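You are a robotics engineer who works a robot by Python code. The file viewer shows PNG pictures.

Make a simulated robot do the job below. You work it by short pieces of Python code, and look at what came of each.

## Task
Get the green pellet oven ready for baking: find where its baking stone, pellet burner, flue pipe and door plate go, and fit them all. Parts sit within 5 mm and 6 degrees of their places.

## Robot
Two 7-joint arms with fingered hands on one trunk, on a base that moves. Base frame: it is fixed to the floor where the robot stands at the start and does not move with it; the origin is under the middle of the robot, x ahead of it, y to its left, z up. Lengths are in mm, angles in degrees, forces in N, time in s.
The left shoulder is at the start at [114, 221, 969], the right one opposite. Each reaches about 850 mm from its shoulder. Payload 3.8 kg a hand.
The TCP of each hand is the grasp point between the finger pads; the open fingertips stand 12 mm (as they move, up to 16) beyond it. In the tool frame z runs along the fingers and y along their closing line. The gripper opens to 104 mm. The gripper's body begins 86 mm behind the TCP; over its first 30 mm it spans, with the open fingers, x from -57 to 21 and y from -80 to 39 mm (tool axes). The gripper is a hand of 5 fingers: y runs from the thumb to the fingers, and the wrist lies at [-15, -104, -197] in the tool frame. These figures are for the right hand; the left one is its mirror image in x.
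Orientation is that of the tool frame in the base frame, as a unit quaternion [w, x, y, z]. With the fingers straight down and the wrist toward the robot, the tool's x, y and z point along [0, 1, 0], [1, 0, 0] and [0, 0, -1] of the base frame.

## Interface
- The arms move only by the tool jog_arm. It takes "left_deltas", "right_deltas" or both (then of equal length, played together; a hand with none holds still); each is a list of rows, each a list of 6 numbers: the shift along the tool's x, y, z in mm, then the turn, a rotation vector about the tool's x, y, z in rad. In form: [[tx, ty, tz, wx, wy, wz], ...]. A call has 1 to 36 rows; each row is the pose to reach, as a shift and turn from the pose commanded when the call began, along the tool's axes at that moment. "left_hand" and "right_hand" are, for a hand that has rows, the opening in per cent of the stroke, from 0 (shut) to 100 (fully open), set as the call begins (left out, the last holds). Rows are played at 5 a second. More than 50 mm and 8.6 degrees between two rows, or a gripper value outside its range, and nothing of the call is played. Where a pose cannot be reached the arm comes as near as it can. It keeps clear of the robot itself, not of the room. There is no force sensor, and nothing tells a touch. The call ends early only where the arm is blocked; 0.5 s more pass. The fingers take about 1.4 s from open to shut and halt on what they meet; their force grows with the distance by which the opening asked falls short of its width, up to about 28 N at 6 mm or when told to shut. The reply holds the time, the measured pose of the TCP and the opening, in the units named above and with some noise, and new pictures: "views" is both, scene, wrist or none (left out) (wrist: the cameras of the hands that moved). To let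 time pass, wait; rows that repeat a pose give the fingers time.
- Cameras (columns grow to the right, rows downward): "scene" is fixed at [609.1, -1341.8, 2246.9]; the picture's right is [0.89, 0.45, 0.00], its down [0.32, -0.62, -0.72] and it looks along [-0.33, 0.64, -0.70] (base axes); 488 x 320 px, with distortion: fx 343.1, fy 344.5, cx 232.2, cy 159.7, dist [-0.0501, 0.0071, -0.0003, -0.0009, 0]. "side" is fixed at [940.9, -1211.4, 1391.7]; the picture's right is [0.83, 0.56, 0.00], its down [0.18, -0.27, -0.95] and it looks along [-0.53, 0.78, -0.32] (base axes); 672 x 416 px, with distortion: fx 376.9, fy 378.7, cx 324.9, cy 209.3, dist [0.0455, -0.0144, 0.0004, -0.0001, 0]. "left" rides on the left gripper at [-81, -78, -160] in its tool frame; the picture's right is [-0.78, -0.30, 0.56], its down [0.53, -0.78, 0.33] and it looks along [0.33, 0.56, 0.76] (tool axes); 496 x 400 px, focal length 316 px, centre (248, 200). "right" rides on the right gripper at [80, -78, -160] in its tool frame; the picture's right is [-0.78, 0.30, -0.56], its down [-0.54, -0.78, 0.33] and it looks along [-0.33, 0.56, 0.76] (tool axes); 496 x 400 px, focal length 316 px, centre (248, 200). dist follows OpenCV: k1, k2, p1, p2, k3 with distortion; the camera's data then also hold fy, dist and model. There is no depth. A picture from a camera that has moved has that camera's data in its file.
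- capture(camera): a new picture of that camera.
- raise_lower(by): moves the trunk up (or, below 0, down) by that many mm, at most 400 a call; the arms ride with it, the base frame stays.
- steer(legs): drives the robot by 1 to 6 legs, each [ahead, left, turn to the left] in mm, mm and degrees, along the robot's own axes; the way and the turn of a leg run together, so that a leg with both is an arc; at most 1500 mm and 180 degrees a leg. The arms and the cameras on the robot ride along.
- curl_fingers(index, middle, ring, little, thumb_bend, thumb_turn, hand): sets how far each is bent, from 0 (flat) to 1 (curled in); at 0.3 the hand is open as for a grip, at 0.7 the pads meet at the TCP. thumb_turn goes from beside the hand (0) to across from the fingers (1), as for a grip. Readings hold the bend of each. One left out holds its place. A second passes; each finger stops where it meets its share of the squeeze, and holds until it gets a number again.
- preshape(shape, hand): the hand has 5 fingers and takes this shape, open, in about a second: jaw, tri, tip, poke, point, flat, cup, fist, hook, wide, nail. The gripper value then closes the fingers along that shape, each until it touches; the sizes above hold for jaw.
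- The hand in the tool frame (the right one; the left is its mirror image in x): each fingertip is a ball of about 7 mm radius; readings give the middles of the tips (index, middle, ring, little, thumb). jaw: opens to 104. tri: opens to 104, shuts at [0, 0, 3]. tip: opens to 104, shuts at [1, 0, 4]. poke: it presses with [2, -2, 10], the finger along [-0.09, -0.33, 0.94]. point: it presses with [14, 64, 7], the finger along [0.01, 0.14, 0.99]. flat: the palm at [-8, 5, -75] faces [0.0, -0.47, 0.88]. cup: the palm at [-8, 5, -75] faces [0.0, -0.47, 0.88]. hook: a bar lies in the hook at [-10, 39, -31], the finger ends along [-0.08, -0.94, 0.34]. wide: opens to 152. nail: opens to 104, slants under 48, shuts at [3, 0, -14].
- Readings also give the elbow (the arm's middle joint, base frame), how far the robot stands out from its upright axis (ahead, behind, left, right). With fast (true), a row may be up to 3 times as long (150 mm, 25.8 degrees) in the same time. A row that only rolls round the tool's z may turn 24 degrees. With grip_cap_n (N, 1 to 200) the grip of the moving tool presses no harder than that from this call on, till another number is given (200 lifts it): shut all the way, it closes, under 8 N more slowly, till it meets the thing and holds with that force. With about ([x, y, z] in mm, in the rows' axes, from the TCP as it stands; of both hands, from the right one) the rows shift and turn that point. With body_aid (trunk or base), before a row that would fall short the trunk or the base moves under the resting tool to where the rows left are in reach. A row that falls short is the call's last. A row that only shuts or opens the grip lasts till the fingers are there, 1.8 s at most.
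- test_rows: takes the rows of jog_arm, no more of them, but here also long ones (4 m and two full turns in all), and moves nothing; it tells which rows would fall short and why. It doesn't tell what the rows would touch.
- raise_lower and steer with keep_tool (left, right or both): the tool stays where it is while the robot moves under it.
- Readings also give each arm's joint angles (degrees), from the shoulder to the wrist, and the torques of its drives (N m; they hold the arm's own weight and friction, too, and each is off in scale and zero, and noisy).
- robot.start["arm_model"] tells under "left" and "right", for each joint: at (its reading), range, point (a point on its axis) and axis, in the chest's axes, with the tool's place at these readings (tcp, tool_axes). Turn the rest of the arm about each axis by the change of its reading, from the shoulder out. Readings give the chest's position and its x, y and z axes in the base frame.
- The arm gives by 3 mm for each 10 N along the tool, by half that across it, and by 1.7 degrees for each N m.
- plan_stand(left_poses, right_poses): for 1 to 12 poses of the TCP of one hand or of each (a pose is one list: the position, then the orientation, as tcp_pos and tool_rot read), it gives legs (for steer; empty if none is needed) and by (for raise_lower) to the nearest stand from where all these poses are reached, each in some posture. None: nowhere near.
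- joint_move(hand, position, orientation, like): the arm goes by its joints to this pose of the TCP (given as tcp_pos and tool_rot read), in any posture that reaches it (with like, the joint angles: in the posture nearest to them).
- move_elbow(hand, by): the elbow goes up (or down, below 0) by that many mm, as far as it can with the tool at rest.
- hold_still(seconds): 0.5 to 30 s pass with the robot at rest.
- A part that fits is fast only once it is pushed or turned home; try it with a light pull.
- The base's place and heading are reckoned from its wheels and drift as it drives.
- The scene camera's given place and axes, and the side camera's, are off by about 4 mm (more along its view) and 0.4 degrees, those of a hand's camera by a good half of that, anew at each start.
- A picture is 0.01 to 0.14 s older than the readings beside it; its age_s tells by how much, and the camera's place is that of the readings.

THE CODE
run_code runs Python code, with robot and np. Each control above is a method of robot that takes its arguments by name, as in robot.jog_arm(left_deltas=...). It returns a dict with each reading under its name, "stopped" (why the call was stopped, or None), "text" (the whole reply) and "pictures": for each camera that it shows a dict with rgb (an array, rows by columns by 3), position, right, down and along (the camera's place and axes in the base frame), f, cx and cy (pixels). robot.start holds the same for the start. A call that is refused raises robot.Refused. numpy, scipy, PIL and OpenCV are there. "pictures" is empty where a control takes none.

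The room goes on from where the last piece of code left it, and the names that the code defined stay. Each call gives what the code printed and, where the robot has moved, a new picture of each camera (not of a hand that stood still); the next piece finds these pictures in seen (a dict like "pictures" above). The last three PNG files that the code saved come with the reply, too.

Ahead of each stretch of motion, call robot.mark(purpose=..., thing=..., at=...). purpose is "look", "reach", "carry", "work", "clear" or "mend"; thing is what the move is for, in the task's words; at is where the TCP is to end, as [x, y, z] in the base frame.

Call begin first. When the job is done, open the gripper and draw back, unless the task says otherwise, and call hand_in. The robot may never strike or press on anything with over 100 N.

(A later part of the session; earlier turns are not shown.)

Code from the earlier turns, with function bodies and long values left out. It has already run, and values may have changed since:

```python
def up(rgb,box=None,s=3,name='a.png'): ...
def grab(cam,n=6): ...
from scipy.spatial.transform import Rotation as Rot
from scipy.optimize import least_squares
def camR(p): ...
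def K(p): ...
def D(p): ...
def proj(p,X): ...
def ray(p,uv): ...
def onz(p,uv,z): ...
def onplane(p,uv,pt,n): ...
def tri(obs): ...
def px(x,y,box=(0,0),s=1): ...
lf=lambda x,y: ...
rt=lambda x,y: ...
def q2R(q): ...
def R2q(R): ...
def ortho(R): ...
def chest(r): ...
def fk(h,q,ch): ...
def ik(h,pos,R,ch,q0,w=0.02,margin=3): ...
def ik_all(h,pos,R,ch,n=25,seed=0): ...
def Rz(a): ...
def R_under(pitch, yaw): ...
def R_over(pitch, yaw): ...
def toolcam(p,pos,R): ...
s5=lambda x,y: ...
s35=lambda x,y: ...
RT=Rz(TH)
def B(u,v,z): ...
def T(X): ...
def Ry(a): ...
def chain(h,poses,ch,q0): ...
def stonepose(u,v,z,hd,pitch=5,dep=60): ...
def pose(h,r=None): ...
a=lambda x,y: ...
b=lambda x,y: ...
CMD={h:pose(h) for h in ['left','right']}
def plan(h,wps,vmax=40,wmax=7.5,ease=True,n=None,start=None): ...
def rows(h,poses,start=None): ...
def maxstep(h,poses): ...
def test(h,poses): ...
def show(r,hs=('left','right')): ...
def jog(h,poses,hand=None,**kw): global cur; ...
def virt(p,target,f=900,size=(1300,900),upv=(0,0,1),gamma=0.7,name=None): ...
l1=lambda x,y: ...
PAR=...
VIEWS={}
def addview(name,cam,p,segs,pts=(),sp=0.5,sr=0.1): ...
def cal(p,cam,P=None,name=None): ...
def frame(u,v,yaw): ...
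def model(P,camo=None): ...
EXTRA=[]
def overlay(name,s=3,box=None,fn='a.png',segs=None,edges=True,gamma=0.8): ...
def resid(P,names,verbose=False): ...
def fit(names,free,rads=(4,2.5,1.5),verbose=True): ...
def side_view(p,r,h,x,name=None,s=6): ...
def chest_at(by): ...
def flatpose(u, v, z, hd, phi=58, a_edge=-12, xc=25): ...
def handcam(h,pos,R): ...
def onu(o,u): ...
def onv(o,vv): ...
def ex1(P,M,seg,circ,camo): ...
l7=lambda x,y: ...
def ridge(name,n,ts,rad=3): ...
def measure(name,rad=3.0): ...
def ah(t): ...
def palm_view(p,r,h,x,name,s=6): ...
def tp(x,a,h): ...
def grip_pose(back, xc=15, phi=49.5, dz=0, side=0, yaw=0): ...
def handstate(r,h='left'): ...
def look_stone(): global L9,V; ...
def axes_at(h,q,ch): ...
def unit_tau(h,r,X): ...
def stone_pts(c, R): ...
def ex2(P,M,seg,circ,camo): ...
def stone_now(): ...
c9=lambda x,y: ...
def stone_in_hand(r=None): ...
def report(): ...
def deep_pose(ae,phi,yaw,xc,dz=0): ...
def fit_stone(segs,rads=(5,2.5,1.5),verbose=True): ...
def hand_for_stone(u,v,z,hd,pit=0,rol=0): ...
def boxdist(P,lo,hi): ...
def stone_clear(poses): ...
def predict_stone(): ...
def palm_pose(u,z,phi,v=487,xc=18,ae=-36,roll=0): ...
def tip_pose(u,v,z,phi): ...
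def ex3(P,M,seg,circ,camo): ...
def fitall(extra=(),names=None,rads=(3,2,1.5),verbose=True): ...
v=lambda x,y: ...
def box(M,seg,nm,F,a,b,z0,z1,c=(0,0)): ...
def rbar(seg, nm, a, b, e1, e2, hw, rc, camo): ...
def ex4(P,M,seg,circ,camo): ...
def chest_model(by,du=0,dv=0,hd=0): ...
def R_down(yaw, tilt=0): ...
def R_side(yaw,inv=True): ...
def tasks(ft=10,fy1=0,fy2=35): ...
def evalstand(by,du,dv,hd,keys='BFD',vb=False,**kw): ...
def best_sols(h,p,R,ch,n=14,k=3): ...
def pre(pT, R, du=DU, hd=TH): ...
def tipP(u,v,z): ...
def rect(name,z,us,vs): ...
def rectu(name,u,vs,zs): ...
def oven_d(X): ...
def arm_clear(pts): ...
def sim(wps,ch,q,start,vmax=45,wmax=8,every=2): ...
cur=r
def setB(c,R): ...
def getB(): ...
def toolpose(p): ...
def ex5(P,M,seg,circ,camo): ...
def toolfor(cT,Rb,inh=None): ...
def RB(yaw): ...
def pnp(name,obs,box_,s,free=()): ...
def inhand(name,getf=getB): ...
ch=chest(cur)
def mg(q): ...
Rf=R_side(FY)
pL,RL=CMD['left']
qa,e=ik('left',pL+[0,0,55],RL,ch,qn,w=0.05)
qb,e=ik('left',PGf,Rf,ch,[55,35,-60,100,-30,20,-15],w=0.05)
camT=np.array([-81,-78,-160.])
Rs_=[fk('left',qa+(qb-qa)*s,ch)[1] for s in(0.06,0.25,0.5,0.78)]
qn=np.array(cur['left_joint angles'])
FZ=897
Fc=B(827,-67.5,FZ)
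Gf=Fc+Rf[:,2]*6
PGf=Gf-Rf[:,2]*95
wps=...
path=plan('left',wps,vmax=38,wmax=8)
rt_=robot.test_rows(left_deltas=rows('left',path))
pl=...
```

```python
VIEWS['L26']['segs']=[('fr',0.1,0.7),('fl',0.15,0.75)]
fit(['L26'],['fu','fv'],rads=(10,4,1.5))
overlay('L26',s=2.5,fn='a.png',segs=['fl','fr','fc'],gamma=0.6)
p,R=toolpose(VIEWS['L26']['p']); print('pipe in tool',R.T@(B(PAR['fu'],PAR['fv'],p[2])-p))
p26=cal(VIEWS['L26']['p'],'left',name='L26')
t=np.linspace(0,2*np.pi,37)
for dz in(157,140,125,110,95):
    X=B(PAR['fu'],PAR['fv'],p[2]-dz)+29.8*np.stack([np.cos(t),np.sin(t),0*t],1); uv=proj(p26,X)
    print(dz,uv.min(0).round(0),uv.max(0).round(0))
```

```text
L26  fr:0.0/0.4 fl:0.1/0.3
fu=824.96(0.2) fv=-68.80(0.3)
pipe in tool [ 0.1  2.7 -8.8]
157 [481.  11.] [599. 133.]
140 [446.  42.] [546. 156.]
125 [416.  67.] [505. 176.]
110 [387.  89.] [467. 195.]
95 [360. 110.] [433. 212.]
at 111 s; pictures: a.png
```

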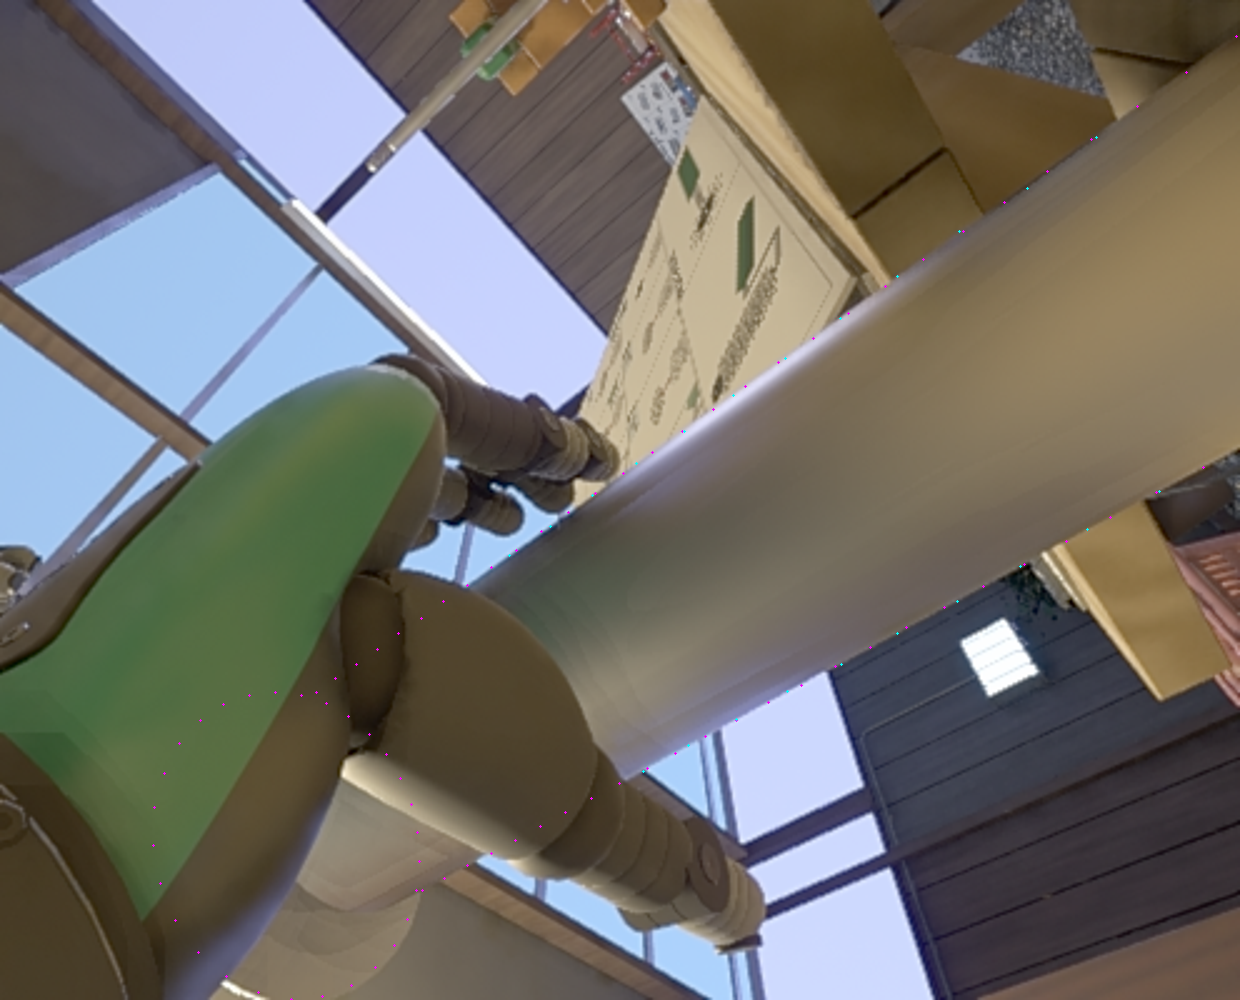

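```python
Gf=B(PAR['fu'],PAR['fv'],868)+Rf[:,2]*7
path=plan('left',[(Gf,Rf)],vmax=12)
r=jog('left',path)
pl=grab('left',16); addview('L27','left',pl,[('fr',0.03,0.6),('fl',0.03,0.6)])
fit(['L27'],['fu','fv'],rads=(4,1.5))
p,R=toolpose(pl); print('pipe in tool',R.T@(B(PAR['fu'],PAR['fv'],p[2])-p))
overlay('L27',s=2.5,fn='a.png',segs=['fl','fr','fc'],gamma=0.6)
tauF0=np.array(r['left_joint torques'])
r=robot.curl_fingers(hand='left',index=0.7,middle=0.7,thumb_bend=0.7); cur=r; show(r,('left',)); print(r['left_bend'],r['left_fingertips'])
pl=grab('left',16); addview('L28','left',pl,[])
overlay('L28',s=2.5,fn='b.png',segs=['fl','fr','fc'],gamma=0.6,edges=False)
```

```text
t 112.7 stopped None
left T [831.8 -73.3 868.5] err [ 0.5 -1.6  0.5] [-0.  -0.3  0. ] open 98.6 q [45.6, 20.6, -55.2, 74.3, -35.8, 22.1, -14.0] tau [15.27, -1.87, 5.92, 5.51, 0.59, 0.2, 0.05] elbT [436.3 301.4 934.4]
L27  fr:0.0/0.4 fl:-0.1/0.3
fu=825.88(0.3) fv=-69.17(0.3)
pipe in tool [ 0.   0.  -7.8]
t 113.9 stopped None
left T [832.4 -72.5 869.8] err [ 1.1 -0.7  1.8] [-0.1 -0.2  0.1] open 50.5 q [45.8, 20.6, -55.2, 74.4, -35.7, 22.0, -13.7] tau [13.89, -0.9, 4.47, 4.84, 0.41, 0.33, 0.15] elbT [436.3 301.4 934.4]
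[0.44, 0.48, 0.3, 0.3, 0.37, 0.98] [[-10.4, 36.7, 7.5], [11.6, 32.7, 9.1], [27.1, 59.8, 0.7], [42.9, 56.6, -18.9], [-3.5, -29.0, 5.9]]
at 114 s; pictures: scene, left, side, a.png, b.png
```

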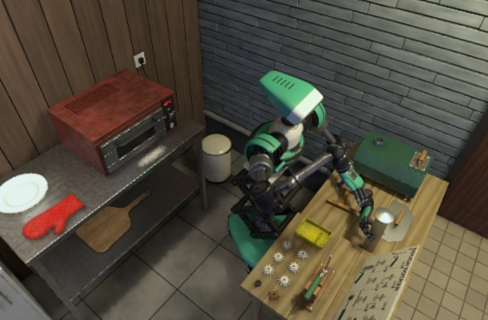

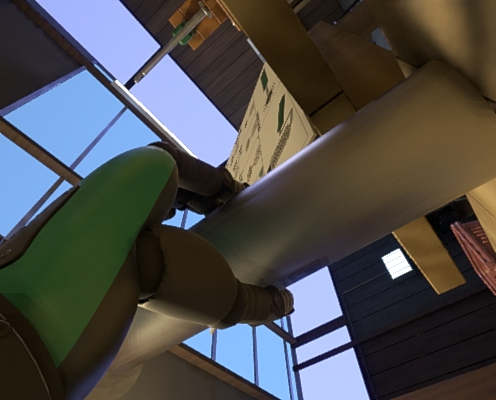

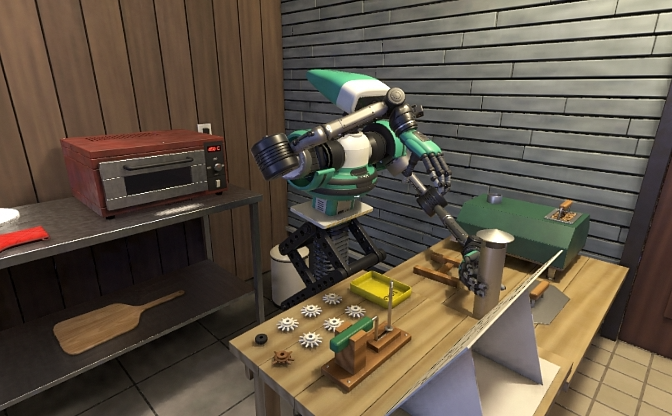

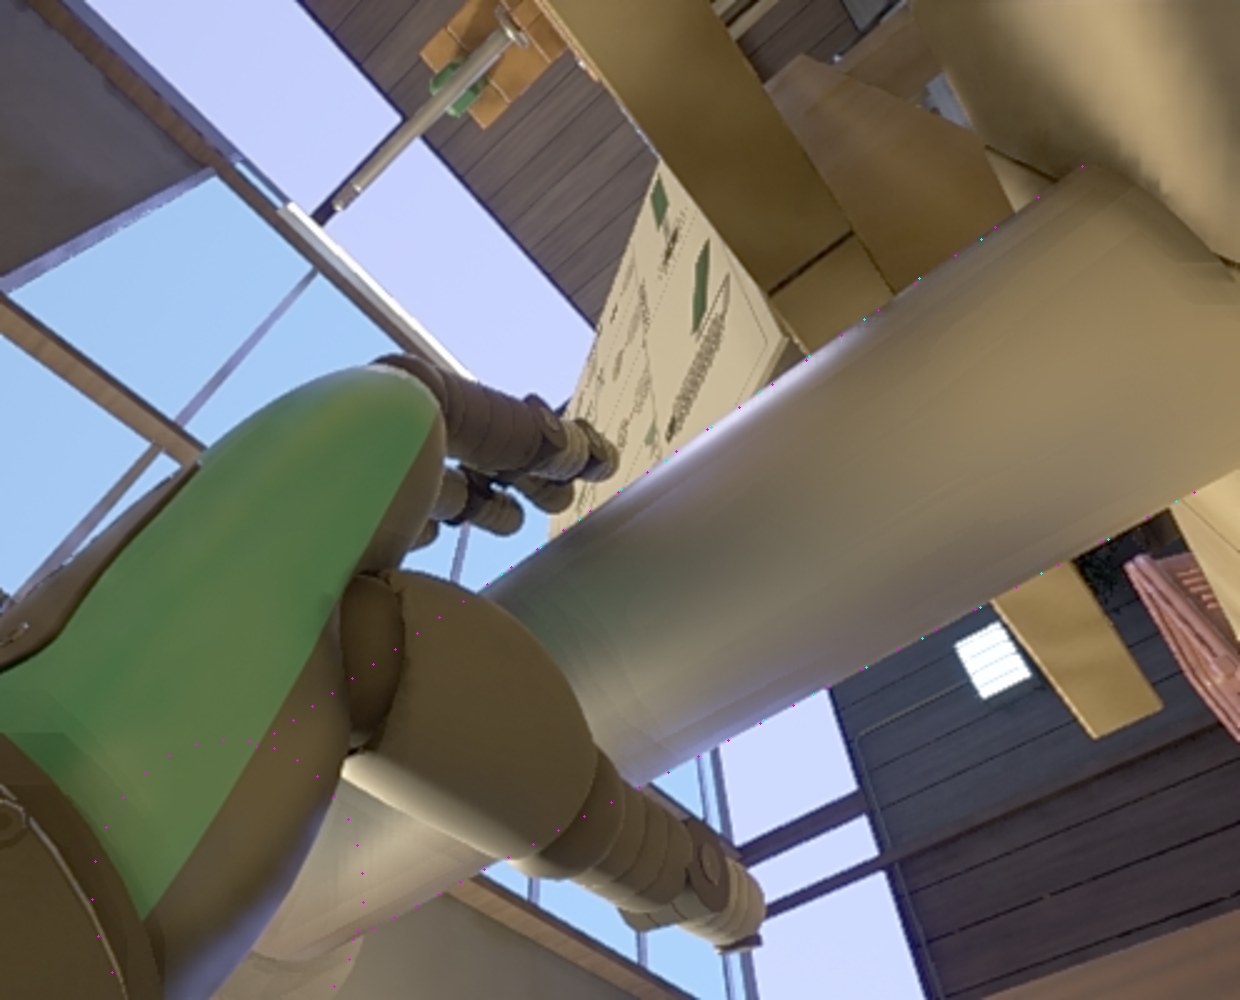

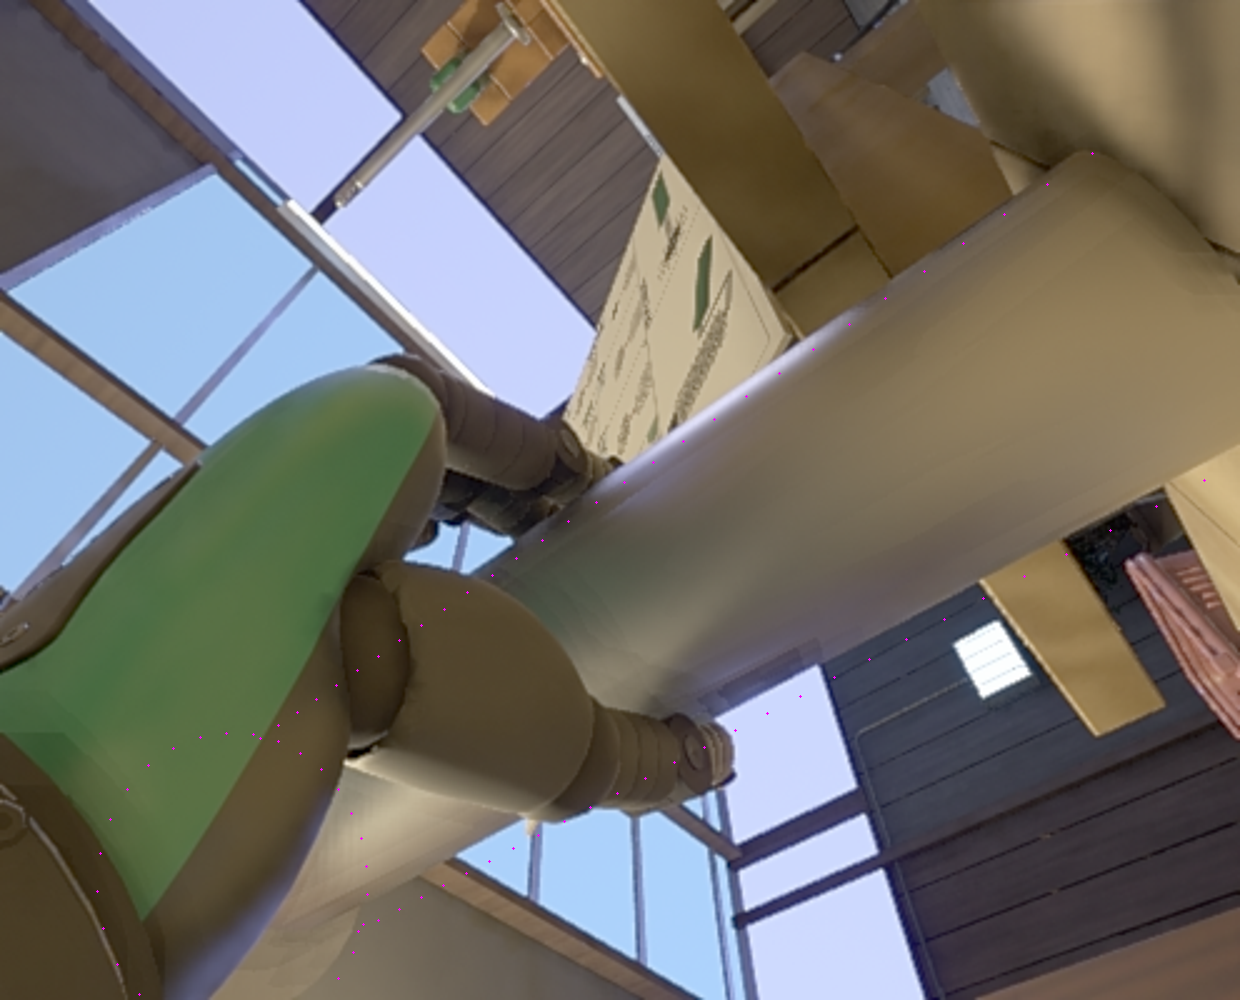

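```python
def getF():
    return B(PAR['Fu'],PAR['Fv'],PAR['Fz']),RT@Rot.from_rotvec(np.radians([PAR['Fa'],PAR['Fb'],0])).as_matrix()
def setF(c,R):
    PAR.update(zip(('Fu','Fv','Fz'),map(float,T(c)))); ax=T(R[:,2]); PAR['Fa']=float(np.degrees(-np.arcsin(ax[1]))); PAR['Fb']=float(np.degrees(np.arcsin(ax[0])))
def ex6(P,M,seg,circ,camo):
    if 'Fu' not in P: return
    c=B(P['Fu'],P['Fv'],P['Fz']); R=RT@Rot.from_rotvec(np.radians([P['Fa'],P['Fb'],0])).as_matrix(); ax=R[:,2]; r_=P['fr']
    ring=lambda c,r: (lambda t: c+r*(np.outer(np.cos(2*np.pi*t),R[:,0])+np.outer(np.sin(2*np.pi*t),R[:,1])))
    M['Fb']=ring(c,r_); M['Fc']=ring(c+ax*(P['fcz']-740),P['fcr'])
    if camo is not None:
        d=c-camo; d=d-ax*(d@ax); D_=np.linalg.norm(d); d/=D_; n=np.cross(ax,d); s_=r_/D_
        for s,nm in((-1,'r'),(1,'l')):
            q=c+r_*(s*n*np.sqrt(1-s_*s_)-d*s_); seg('F'+nm,q,q+ax*240)
        M['Fn']=lambda t: c+r_*(np.outer(-np.sin(np.pi*t),d)-np.outer(np.cos(np.pi*t),n))   # near rim, right to left
        F=frame(P['ou'],P['ov'],P['oy']); cc=F(P['cu'],0,P['cz']); d2=cc-camo; d2[2]=0; d2/=np.linalg.norm(d2); n2=np.cross([0,0,1],d2)
        M['cn']=lambda t: cc+P['cr']*(np.outer(-np.sin(np.pi*t),d2)-np.outer(np.cos(np.pi*t),n2))
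EXTRA[:]=[e for e in EXTRA if e.__name__!='ex6']+[ex6]
PAR.update(Fu=823.5,Fv=-73.,Fz=740.,Fa=0.,Fb=0.)
VIEWS['L28']['segs']=[('Fr',0.03,0.6),('Fl',0.05,0.4),('Fl',0.75,0.95),('Fn',0.15,0.4)]
fit(['L28'],['Fu','Fv','Fz','Fa','Fb'],rads=(6,3,1.5))
overlay('L28',s=2.5,fn='a.png',gamma=0.6)
c,R=getF(); pc_,Rc_=CMD['left']; INF=(Rc_.T@(c-pc_),Rc_.T@R); print(INF[0],INF[1][:,2])
ch=chest(cur); qn=np.array(cur['left_joint angles'])
wps=[(B(828,-62,935),R_side(-25)),(B(800,90,1075),R_side(-20)),(B(725,320,1118),R_side(-8)),(B(617,487,1106),R_side(8))]
path=plan('left',wps,vmax=42,wmax=6)
for (q,e,p),(pt,R) in list(zip(chain('left',path,ch,qn),path)):
    print(T(pt).round(0),q.round(0),round(e,1),'elb',T(p[3]).round(0),'wr',T(p[5]).round(0),arm_clear(p),'cam',round(oven_d(pt+R@camT)),'bottom',round(oven_d(pt+R@INF[0])))
rt_=robot.test_rows(left_deltas=rows('left',path)); print(rt_['text'])
```

```text
L28  Fr:-0.0/0.5 Fl:0.1/0.3 Fl:-0.0/0.2 Fn:0.3/0.9
Fu=825.01(0.4) Fv=-71.63(0.5) Fz=739.57(0.2) Fa=0.86(0.3) Fb=-0.27(0.3)
[-128.4    2.5   -5.8] [1. 0. 0.]
[831. -71. 883.] [ 47.  22. -57.  77. -36.  20. -11.] 0.0 elb [440. 309. 941.] wr [696. 107. 898.] (44, 63) cam 273 bottom 412
[829. -67. 913.] [ 51.  26. -60.  82. -36.  17.  -6.] 0.0 elb [448. 327. 957.] wr [695. 111. 928.] (36, 61) cam 269 bottom 407
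[827. -58. 948.] [ 56.  31. -64.  88. -35.  13.  -0.] 0.0 elb [456. 349. 980.] wr [691. 120. 963.] (29, 62) cam 260 bottom 397
[824. -38. 981.] [ 61.  37. -67.  94. -33.  10.   5.] 0.0 elb [ 457.  375. 1006.] wr [685. 137. 996.] (37, 62) cam 244 bottom 378
[ 818.  -10. 1012.] [ 65.  43. -69.  99. -32.   8.   9.] 0.0 elb [ 451.  402. 1031.] wr [ 677.  163. 1027.] (59, 73) cam 224 bottom 350
[ 812.   24. 1040.] [ 69.  50. -69. 104. -30.   9.  12.] 0.0 elb [ 437.  429. 1054.] wr [ 668.  195. 1055.] (86, 92) cam 205 bottom 319
[ 806.   60. 1062.] [ 70.  57. -68. 108. -29.  10.  14.] 0.0 elb [ 417.  451. 1070.] wr [ 658.  228. 1077.] (111, 108) cam 187 bottom 288
[ 799.   94. 1076.] [ 69.  63. -65. 110. -27.  13.  14.] 0.0 elb [ 395.  468. 1080.] wr [ 649.  259. 1091.] (133, 119) cam 172 bottom 259
[ 791.  129. 1087.] [ 66.  68. -61. 113. -24.  14.  14.] 0.0 elb [ 370.  483. 1090.] wr [ 636.  289. 1102.] (156, 129) cam 156 bottom 230
[ 781.  166. 1097.] [ 62.  75. -56. 115. -19.  16.  10.] 0.0 elb [ 342.  497. 1101.] wr [ 620.  320. 1112.] (184, 140) cam 137 bottom 201
[ 769.  204. 1105.] [ 57.  82. -51. 117.  -9.  18.   3.] 0.1 elb [ 312.  507. 1118.] wr [ 602.  353. 1120.] (219, 146) cam 120 bottom 175
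[ 755.  243. 1112.] [ 56.  90. -51. 118.   6.  21.  -8.] 0.1 elb [ 281.  514. 1144.] wr [ 584.  386. 1127.] (259, 144) cam 109 bottom 149
[ 741.  281. 1116.] [ 58.  97. -55. 118.  16.  26. -15.] 0.0 elb [ 252.  515. 1168.] wr [ 565.  418. 1131.] (296, 140) cam 106 bottom 123
[ 726.  317. 1118.] [ 61. 103. -60. 118.  21.  30. -19.] 0.0 elb [ 227.  512. 1184.] wr [ 546.  449. 1133.] (327, 139) cam 91 bottom 97
[ 710.  352. 1118.] [ 63. 109. -64. 118.  25.  33. -22.] 0.0 elb [ 202.  507. 1197.] wr [ 523.  474. 1133.] (354, 143) cam 86 bottom 73
[ 691.  387. 1117.] [ 65. 114. -68. 118.  28.  36. -25.] 0.0 elb [ 177.  499. 1208.] wr [ 497.  497. 1132.] (380, 152) cam 91 bottom 60
[ 669.  420. 1115.] [ 67. 120. -73. 118.  30.  39. -26.] 0.0 elb [ 153.  490. 1217.] wr [ 469.  520. 1130.] (404, 166) cam 106 bottom 58
[ 645.  452. 1112.] [ 68. 125. -77. 118.  31.  42. -28.] 0.0 elb [ 131.  479. 1224.] wr [ 440.  541. 1127.] (426, 177) cam 114 bottom 31
[ 626.  476. 1108.] [ 69. 128. -80. 117.  31.  44. -29.] 0.0 elb [ 117.  471. 1228.] wr [ 418.  556. 1123.] (439, 184) cam 122 bottom 20
[ 617.  487. 1106.] [ 69. 129. -81. 117.  32.  45. -29.] 0.0 elb [ 111.  467. 1229.] wr [ 407.  563. 1121.] (445, 188) cam 126 bottom 18
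every row is in reach
left fingertips at the last pose, as now bent (base frame): [[702.0, 329.0, 1096.0], [704.0, 332.0, 1118.0], [695.0, 306.0, 1134.0], [675.0, 310.0, 1149.0], [704.0, 394.0, 1102.0]]
at 114 s; pictures: scene, side, a.png
```

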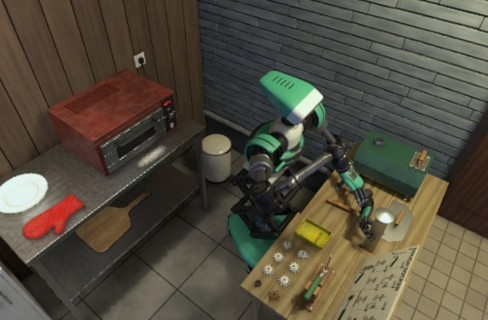

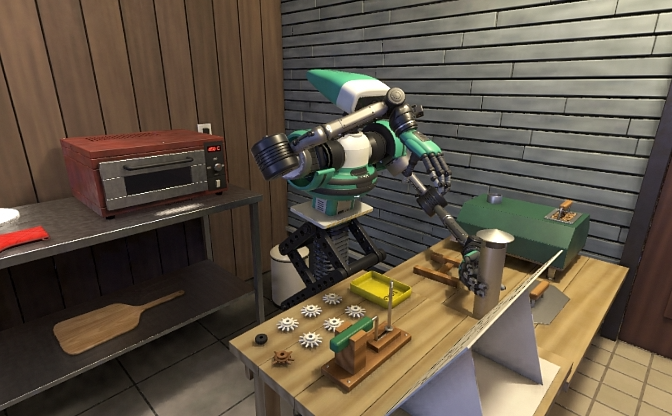

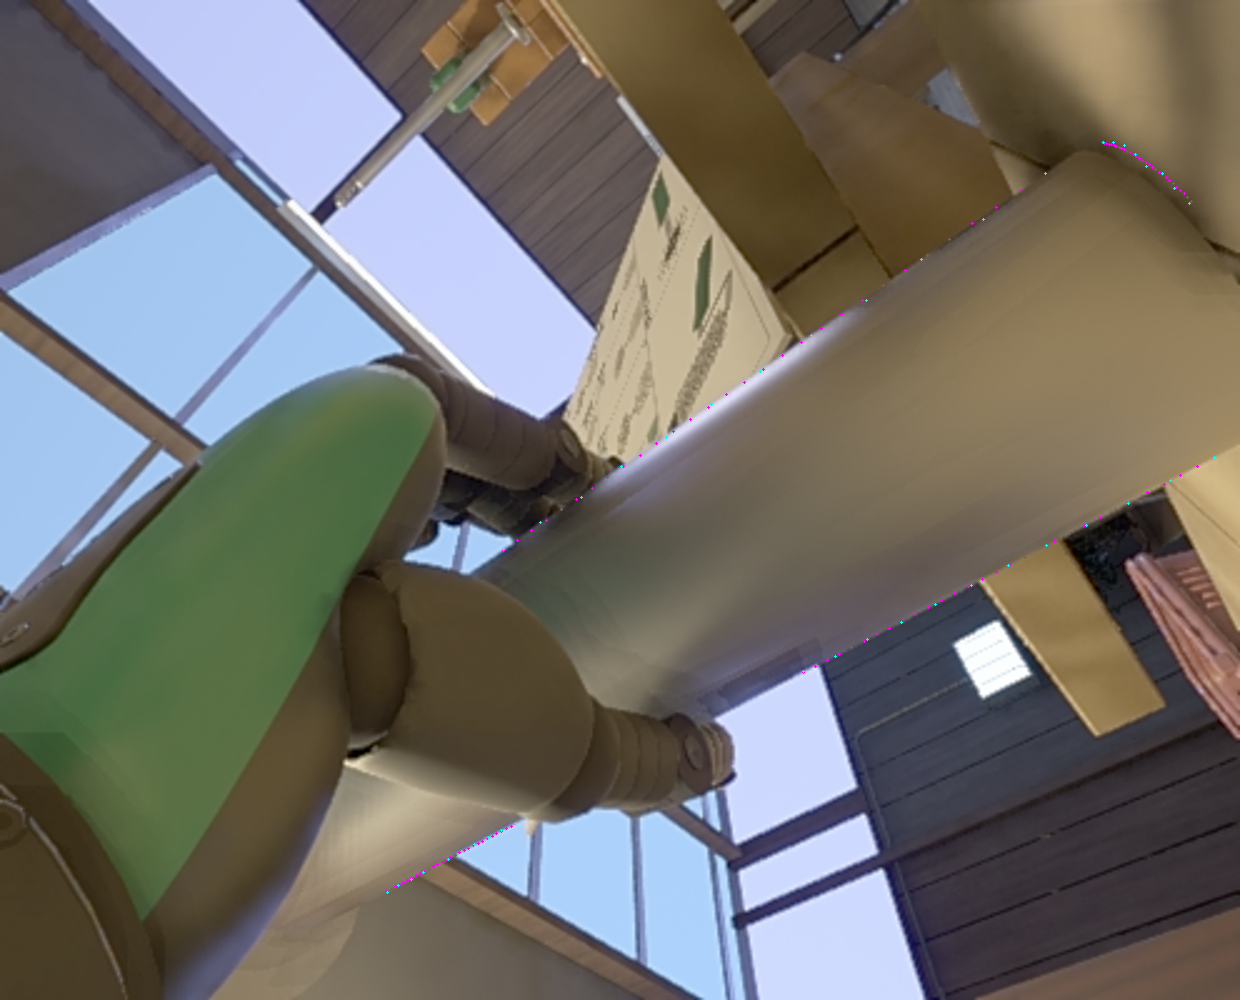

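```python
robot.mark(purpose='carry',thing='flue pipe',at=list(map(float,B(615,488,1057))))
path=plan('left',[(B(830,-71,880),R_side(-25)),(B(815,-62,925),R_side(-25))],vmax=16)
r=jog('left',path); print(r['left_bend'],r['left_fingertips'],np.array(r['left_joint torques'])-tauF0)
pl=grab('left',16); addview('L29','left',pl,[('Fr',0.03,0.6),('Fl',0.05,0.4),('Fl',0.75,0.95),('Fn',0.1,0.4)])
p1_,R1_=CMD['left']; setF(p1_+R1_@INF[0],R1_@INF[1])
overlay('L29',s=2.5,fn='a.png',gamma=0.6,edges=False)
fit(['L29'],['Fu','Fv','Fz','Fa','Fb'],rads=(8,3,1.5))
overlay('L29',s=2.5,fn='b.png',gamma=0.6)
c,R=getF(); print(R1_.T@(c-p1_),(R1_.T@R)[:,2].round(3))
```

```text
t 115.5 stopped None
left T [815.2 -61.8 926.9] err [0.2 0.2 1.9] [ 0.  -0.6  0.1] open 49.4 q [51.1, 30.1, -61.1, 88.4, -35.8, 13.8, -3.9] tau [17.52, -0.88, 8.45, 6.33, 0.66, 0.18, 0.05] elbT [442.3 348.1 963.2]
[0.44, 0.52, 0.3, 0.3, 0.38, 0.97] [[-9.8, 37.6, 6.9], [12.0, 26.7, 7.8], [27.1, 59.8, 0.7], [43.1, 58.6, -19.4], [-7.6, -26.7, 6.0]] [ 2.2  1.   2.5  0.8  0.1 -0.   0. ]
L29  Fr:0.1/0.5 Fl:0.0/0.8 Fl:-0.1/0.0 Fn:0.0/0.0
Fu=818.97(1.1) Fv=-69.13(1.1) Fz=793.61(1.5) Fa=-4.86(0.6) Fb=-7.09(0.6)
[-131.4    4.8    6.6] [ 1.  -0.  -0.1]
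at 115 s; pictures: scene, left, side, a.png, b.png
```

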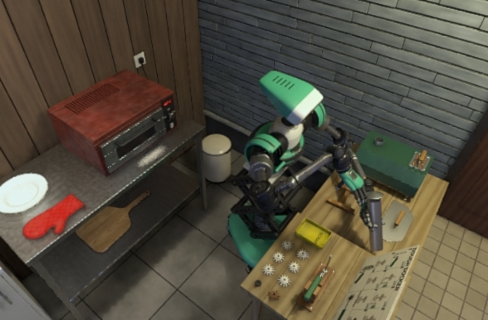

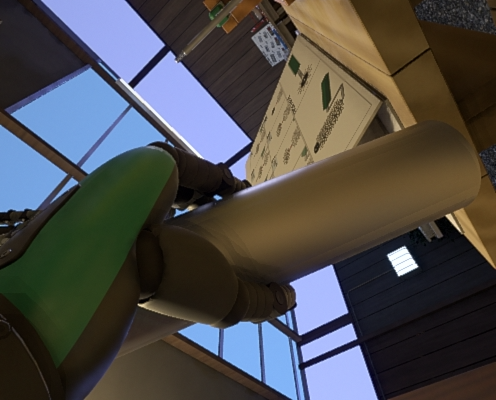

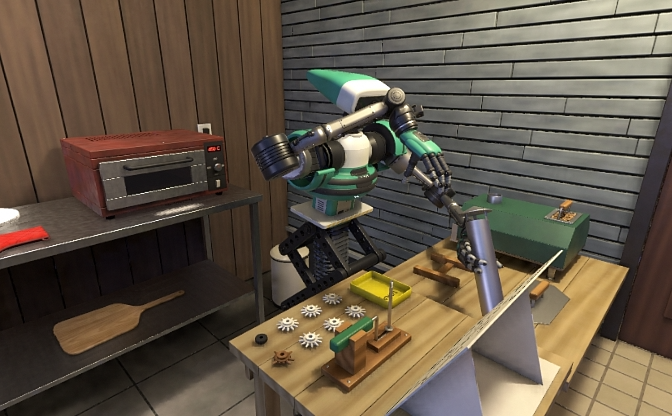

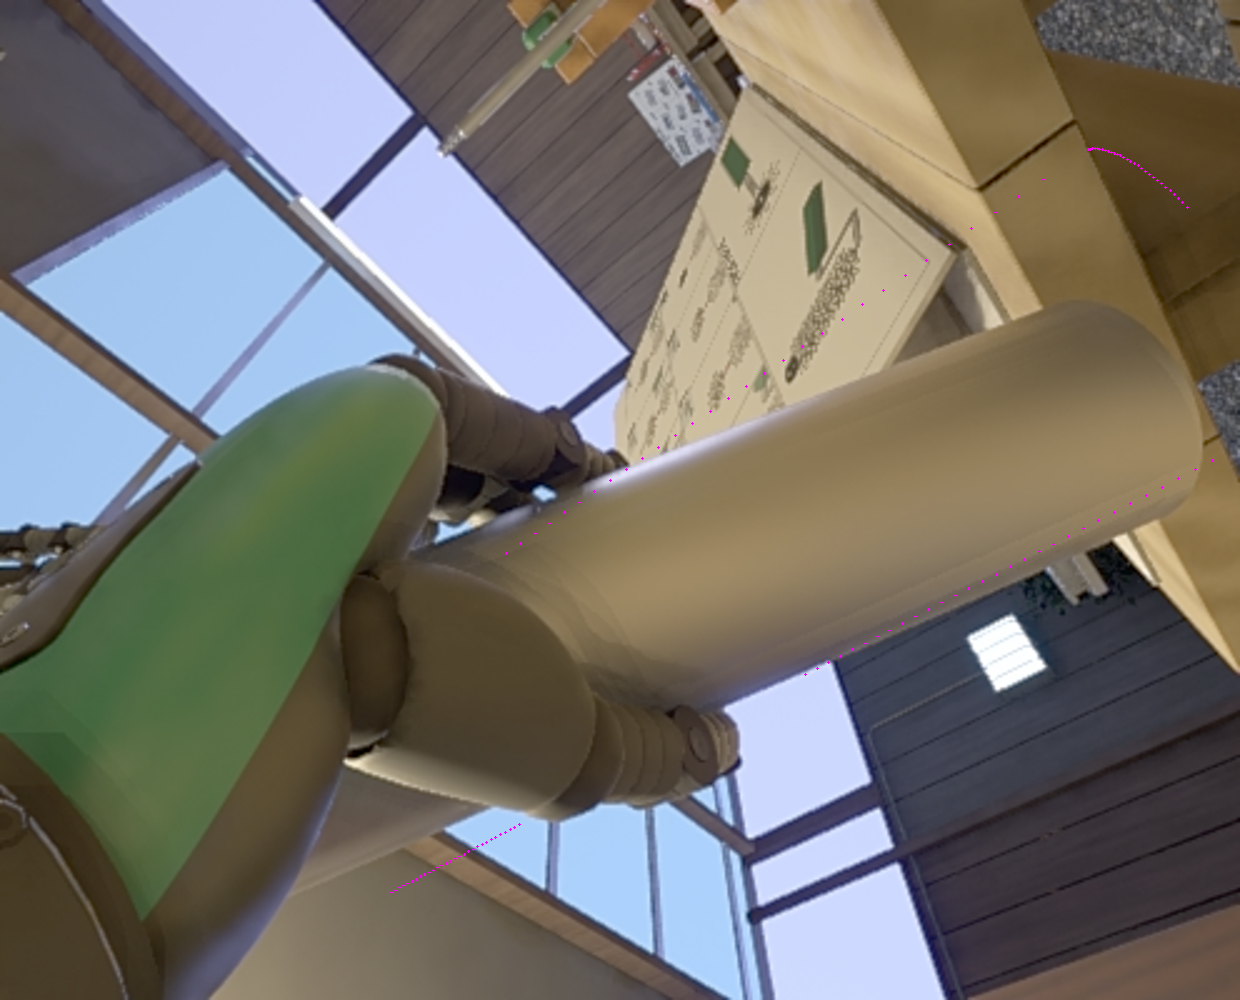

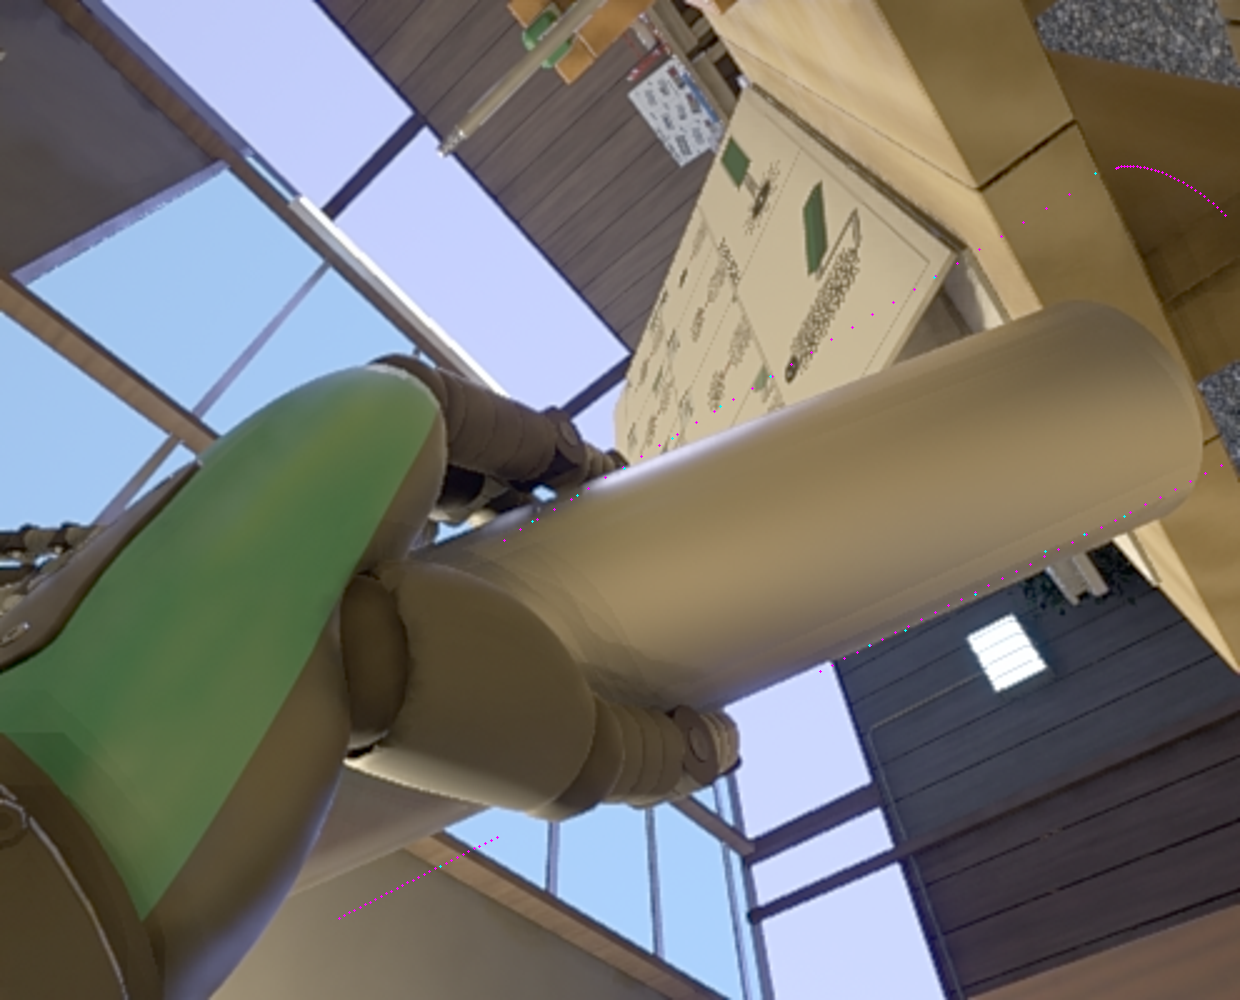

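```python
from scipy.spatial import cKDTree
def fitpts(name,obs,keys,box_=(0,0),s=2.5):
    p=cal(VIEWS[name]['p'],VIEWS[name]['cam'],name=name); x0=np.array([PAR[k] for k in keys])
    def f(x):
        PAR.update(zip(keys,map(float,x))); M=model(PAR,p['position']); out=[]
        for n,pts in obs.items():
            tt=np.linspace(-0.1,1.1,200); uv=proj(p,M[n](tt))
            for xy in pts:
                q=px(*xy,box_,s); i=min(max(np.argmin(np.linalg.norm(uv-q,axis=1)),1),198); tg=uv[i+1]-uv[i-1]; tg/=np.linalg.norm(tg)
                out.append((q-uv[i])@np.array([-tg[1],tg[0]]))
        return np.concatenate([out,(x-x0)*0.003])
    s_=least_squares(f,x0); f(s_.x); print(dict(zip(keys,s_.x.round(2))),s_.fun[:-len(keys)].round(1))
FK=['Fu','Fv','Fz','Fa','Fb']
PAR.update(Fu=850.,Fv=-65.,Fz=800.,Fa=-5.,Fb=-18.)
fitpts('L29',{'Fr':[(440,546),(700,440),(900,362),(1020,318)],'Fl':[(740,697),(900,629),(1100,543),(400,848)],'Fn':[(1110,305),(1170,355),(1201,440),(1190,490)]},FK)
VIEWS['L29']['segs']=[('Fr',0.05,0.5),('Fl',0.05,0.45),('Fl',0.75,0.92),('Fn',0.1,0.9)]
fit(['L29'],FK,rads=(2.5,1.5))
overlay('L29',s=2.5,fn='a.png',gamma=0.6)
c,R=getF(); print(R1_.T@(c-p1_),(R1_.T@R)[:,2].round(3))
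ax=R1_.T@R[:,2]; o=R1_.T@(c-p1_)
for x in(-10,0,12,27,43,57): print(x,(o+ax*(x-o[0])/ax[0]).round(1))
sd=grab('side',8); addview('S29','side',sd,[])
overlay('S29',s=7,box=(420,185,540,325),fn='b.png',edges=False,segs=['Fl','Fr','Fc'])
sc=grab('scene',8); addview('C29','scene',sc,[])
overlay('C29',s=10,box=(335,170,415,265),fn='c.png',edges=False,segs=['Fl','Fr','Fc'])
```

```text
{'Fu': np.float64(857.87), 'Fv': np.float64(-100.15), 'Fz': np.float64(809.04), 'Fa': np.float64(-16.22), 'Fb': np.float64(-24.35)} [-0.5  0.8  0.5 -0.7  0.7  0.1 -0.3 -0.4  0.   0.1 -0.1 -0.1]
L29  Fr:0.0/0.2 Fl:0.1/0.4 Fl:0.1/0.5 Fn:-0.0/0.1
Fu=857.46(0.6) Fv=-99.00(0.6) Fz=809.66(0.2) Fa=-17.03(0.3) Fb=-25.29(0.3)
[-115.3   15.6   54.1] [ 0.9 -0.1 -0.5]
-10 [-10.    5.9  -7.1]
0 [  0.    5.  -12.9]
12 [ 12.    3.9 -19.9]
27 [ 27.    2.5 -28.6]
43 [ 43.    1.1 -37.9]
57 [ 57.   -0.2 -46.1]
at 115 s; pictures: a.png, b.png, c.png
```

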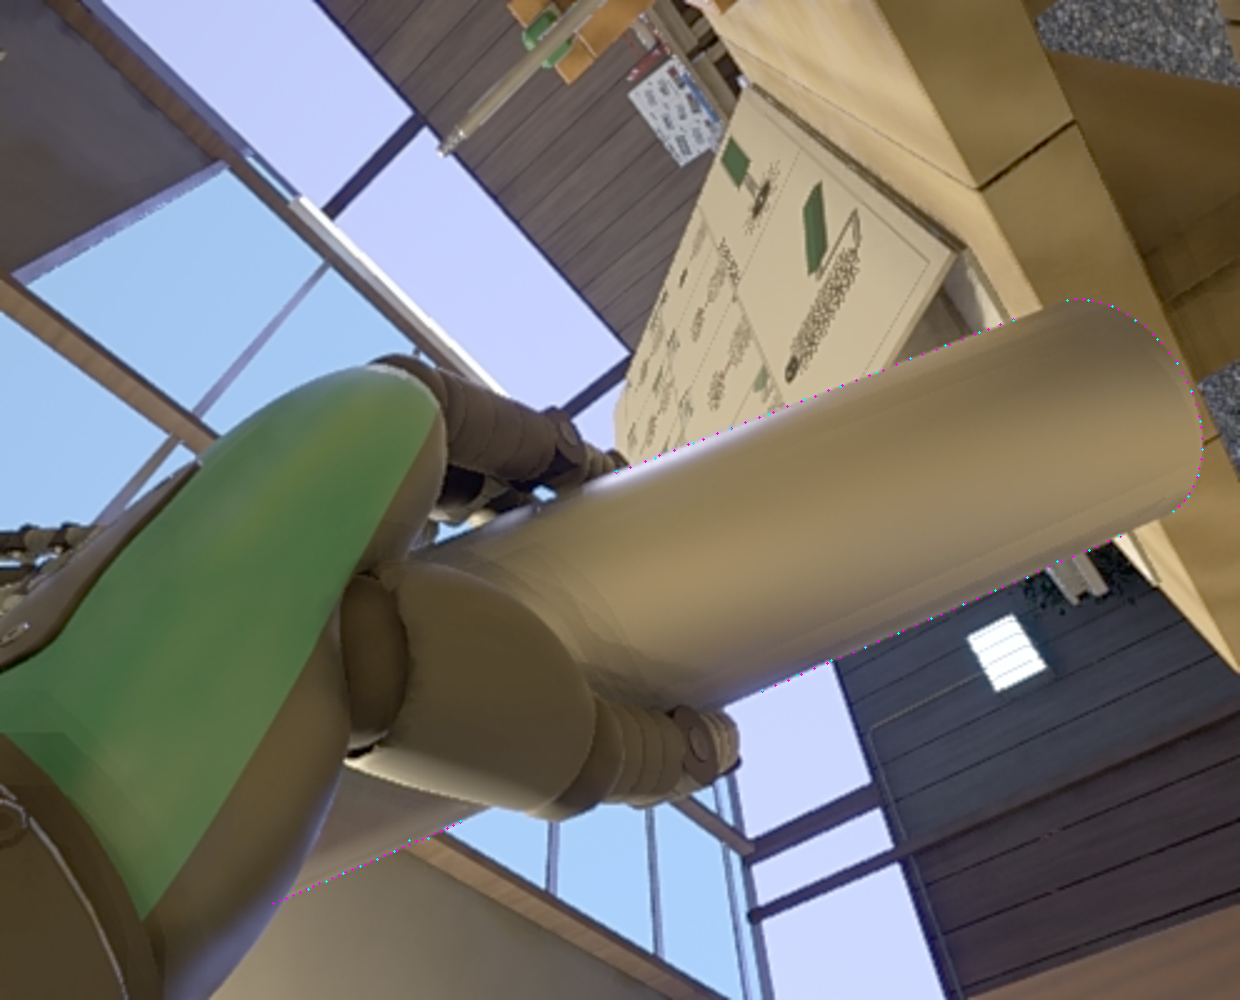

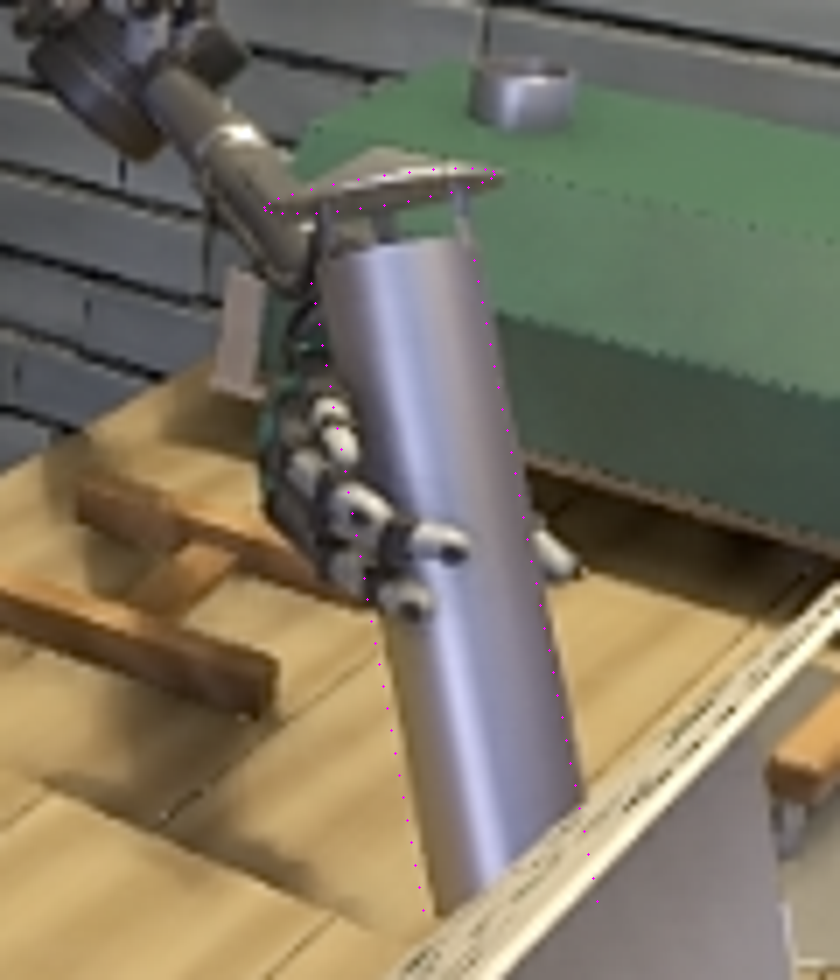

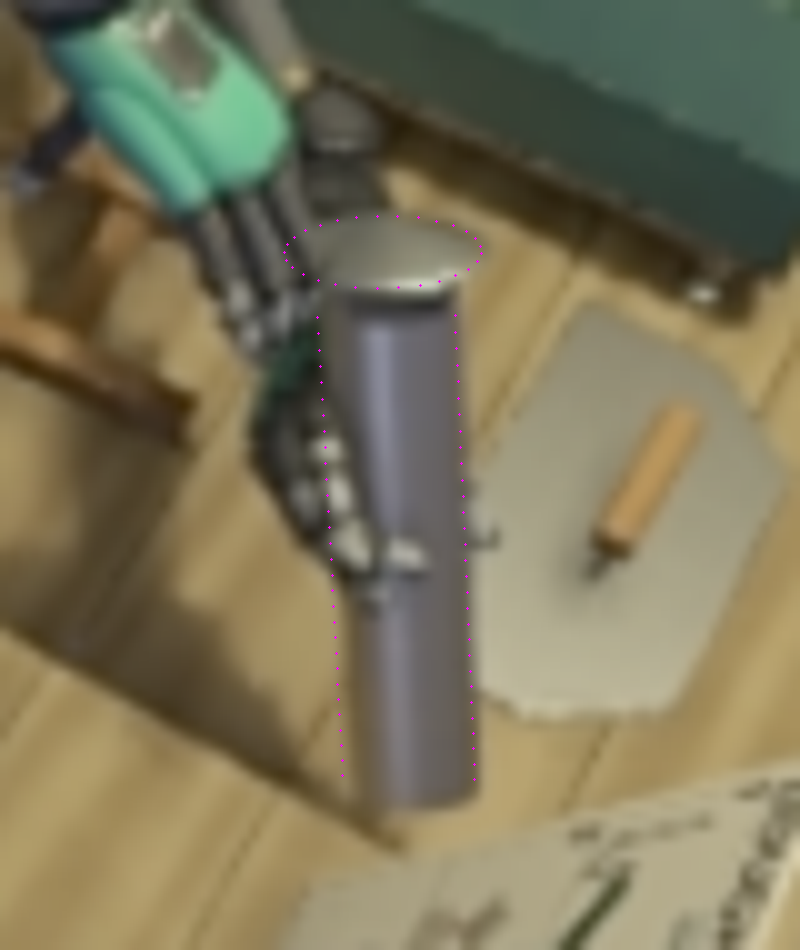

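```python
c,R=getF(); pc_,Rc_=CMD['left']; INF=(Rc_.T@(c-pc_),Rc_.T@R[:,2])
def Rpipe(yaw,inf=None,axis=(0,0,1)):
    a=(inf or INF)[1]; R0=R_side(yaw); w=R0@a; ax=np.array(axis,float); ax/=np.linalg.norm(ax)
    k=np.cross(w,ax); s=np.linalg.norm(k)
    return Rot.from_rotvec(k/s*np.arctan2(s,w@ax)).as_matrix()@R0
def ftool(bT,yaw,inf=None,axis=(0,0,1)):
    R=Rpipe(yaw,inf,axis); return bT-R@(inf or INF)[0],R
qn=np.array(cur['left_joint angles']); ch=chest(cur)
for y2 in(-5,10):
    wps=[ftool(B(790,0,880),-22,axis=B(-0.2,0.12,1)),ftool(B(755,150,965),-15,axis=B(-0.05,0.03,1)),ftool(B(695,340,1000),(y2-15)/2),ftool(B(608,486.5,985),y2)]
    path=plan('left',wps,vmax=36,wmax=5)
    for (q,e,p),(pt,R) in list(zip(chain('left',path,ch,qn),path))[::2]:
        print(T(pt).round(0),q.round(0),round(e,1),'elb',T(p[3]).round(0),'wr',T(p[5]).round(0),arm_clear(p),'cam',round(oven_d(pt+R@camT)),'bottom',round(oven_d(pt+R@INF[0])))
    rt_=robot.test_rows(left_deltas=rows('left',path)); print(len(path),rt_['text'][:200])
```

```text
[810. -56. 933.] [ 55.  33. -66.  91. -35.  11.   1.] 0.0 elb [449. 359. 979.] wr [675. 121. 954.] (31, 57) cam 257 bottom 431
[789. -21. 974.] [ 80.  46. -89. 104. -26.   2.  16.] 0.1 elb [ 464.  413. 1080.] wr [ 655.  150. 1025.] (95, 106) cam 226 bottom 386
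[ 776.   27. 1015.] [ 111.   53. -114.  112.  -17.    3.   28.] 0.0 elb [ 446.  438. 1180.] wr [ 643.  188. 1096.] (192, 183) cam 213 bottom 329
[ 770.   83. 1057.] [ 133.   58. -129.  115.  -16.    9.   37.] 0.0 elb [ 405.  457. 1230.] wr [ 635.  235. 1150.] (254, 221) cam 209 bottom 274
[ 763.  144. 1089.] [ 151.   62. -143.  115.  -19.   19.   47.] 0.0 elb [ 361.  471. 1254.] wr [ 628.  287. 1196.] (297, 244) cam 203 bottom 222
[ 749.  208. 1108.] [ 158.   74. -144.  114.  -36.   31.   60.] 0.0 elb [ 321.  498. 1219.] wr [ 612.  344. 1220.] (288, 237) cam 197 bottom 176
[ 730.  274. 1122.] [ 165.   87. -143.  112.  -46.   46.   65.] 0.0 elb [ 287.  512. 1169.] wr [ 591.  405. 1238.] (272, 233) cam 190 bottom 134
[ 708.  340. 1128.] [ 167.   97. -137.  108.  -52.   60.   66.] 0.0 elb [ 266.  514. 1124.] wr [ 567.  465. 1248.] (258, 232) cam 189 bottom 89
[ 680.  401. 1126.] [ 167.  106. -130.  105.  -56.   71.   65.] 0.0 elb [ 248.  509. 1086.] wr [ 535.  522. 1246.] (253, 234) cam 195 bottom 69
[ 643.  460. 1119.] [ 166.  113. -122.  102.  -59.   82.   62.] 0.0 elb [ 231.  500. 1056.] wr [ 493.  575. 1239.] (255, 236) cam 214 bottom 33
[ 620.  491. 1113.] [ 165.  117. -118.   99.  -60.   88.   60.] 0.0 elb [ 222.  495. 1043.] wr [ 468.  603. 1233.] (258, 239) cam 216 bottom 25
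21 every row is in reach
left fingertips at the last pose, as now bent (base frame): [[691.0, 334.0, 1097.0], [704.0, 339.0, 1117.0], [696.0, 306.0, 1132.0], [687.0, 309.0, 1155.0], [710.0, 395.0, 1105.0
[810. -56. 933.] [ 55.  33. -66.  91. -35.  11.   1.] 0.0 elb [449. 359. 980.] wr [675. 121. 954.] (31, 57) cam 257 bottom 431
[789. -21. 974.] [ 81.  46. -89. 104. -26.   2.  16.] 0.1 elb [ 464.  413. 1080.] wr [ 654.  150. 1025.] (95, 106) cam 226 bottom 385
[ 775.   27. 1016.] [ 111.   53. -114.  112.  -17.    3.   28.] 0.0 elb [ 446.  438. 1180.] wr [ 643.  189. 1096.] (193, 183) cam 213 bottom 328
[ 770.   84. 1058.] [ 133.   58. -130.  115.  -16.    9.   37.] 0.0 elb [ 405.  457. 1231.] wr [ 635.  236. 1151.] (255, 222) cam 209 bottom 273
[ 763.  146. 1090.] [ 152.   62. -143.  115.  -19.   19.   47.] 0.0 elb [ 360.  472. 1255.] wr [ 627.  288. 1197.] (297, 244) cam 203 bottom 221
[ 749.  210. 1108.] [ 159.   75. -144.  115.  -41.   29.   66.] 0.0 elb [ 318.  499. 1216.] wr [ 607.  341. 1220.] (287, 239) cam 199 bottom 175
[ 729.  276. 1122.] [ 165.   89. -142.  115.  -55.   43.   75.] 0.0 elb [ 282.  513. 1160.] wr [ 580.  395. 1238.] (269, 235) cam 196 bottom 133
[ 708.  342. 1128.] [ 166.  100. -135.  114.  -63.   57.   78.] 0.0 elb [ 259.  513. 1110.] wr [ 551.  448. 1248.] (256, 234) cam 196 bottom 89
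[ 679.  404. 1126.] [ 165.  110. -127.  113.  -68.   67.   78.] 0.0 elb [ 237.  504. 1069.] wr [ 515.  496. 1246.] (254, 235) cam 201 bottom 69
[ 641.  462. 1119.] [ 164.  118. -118.  112.  -71.   75.   76.] 0.0 elb [ 216.  491. 1035.] wr [ 469.  540. 1239.] (262, 240) cam 219 bottom 33
[ 618.  494. 1113.] [ 163.  123. -113.  111.  -72.   79.   75.] 0.0 elb [ 204.  482. 1021.] wr [ 443.  563. 1233.] (268, 245) cam 224 bottom 25
21 every row is in reach
left fingertips at the last pose, as now bent (base frame): [[699.0, 336.0, 1098.0], [711.0, 344.0, 1117.0], [712.0, 310.0, 1132.0], [702.0, 310.0, 1155.0], [702.0, 399.0, 1105.0
at 115 s; pictures: scene, side
```

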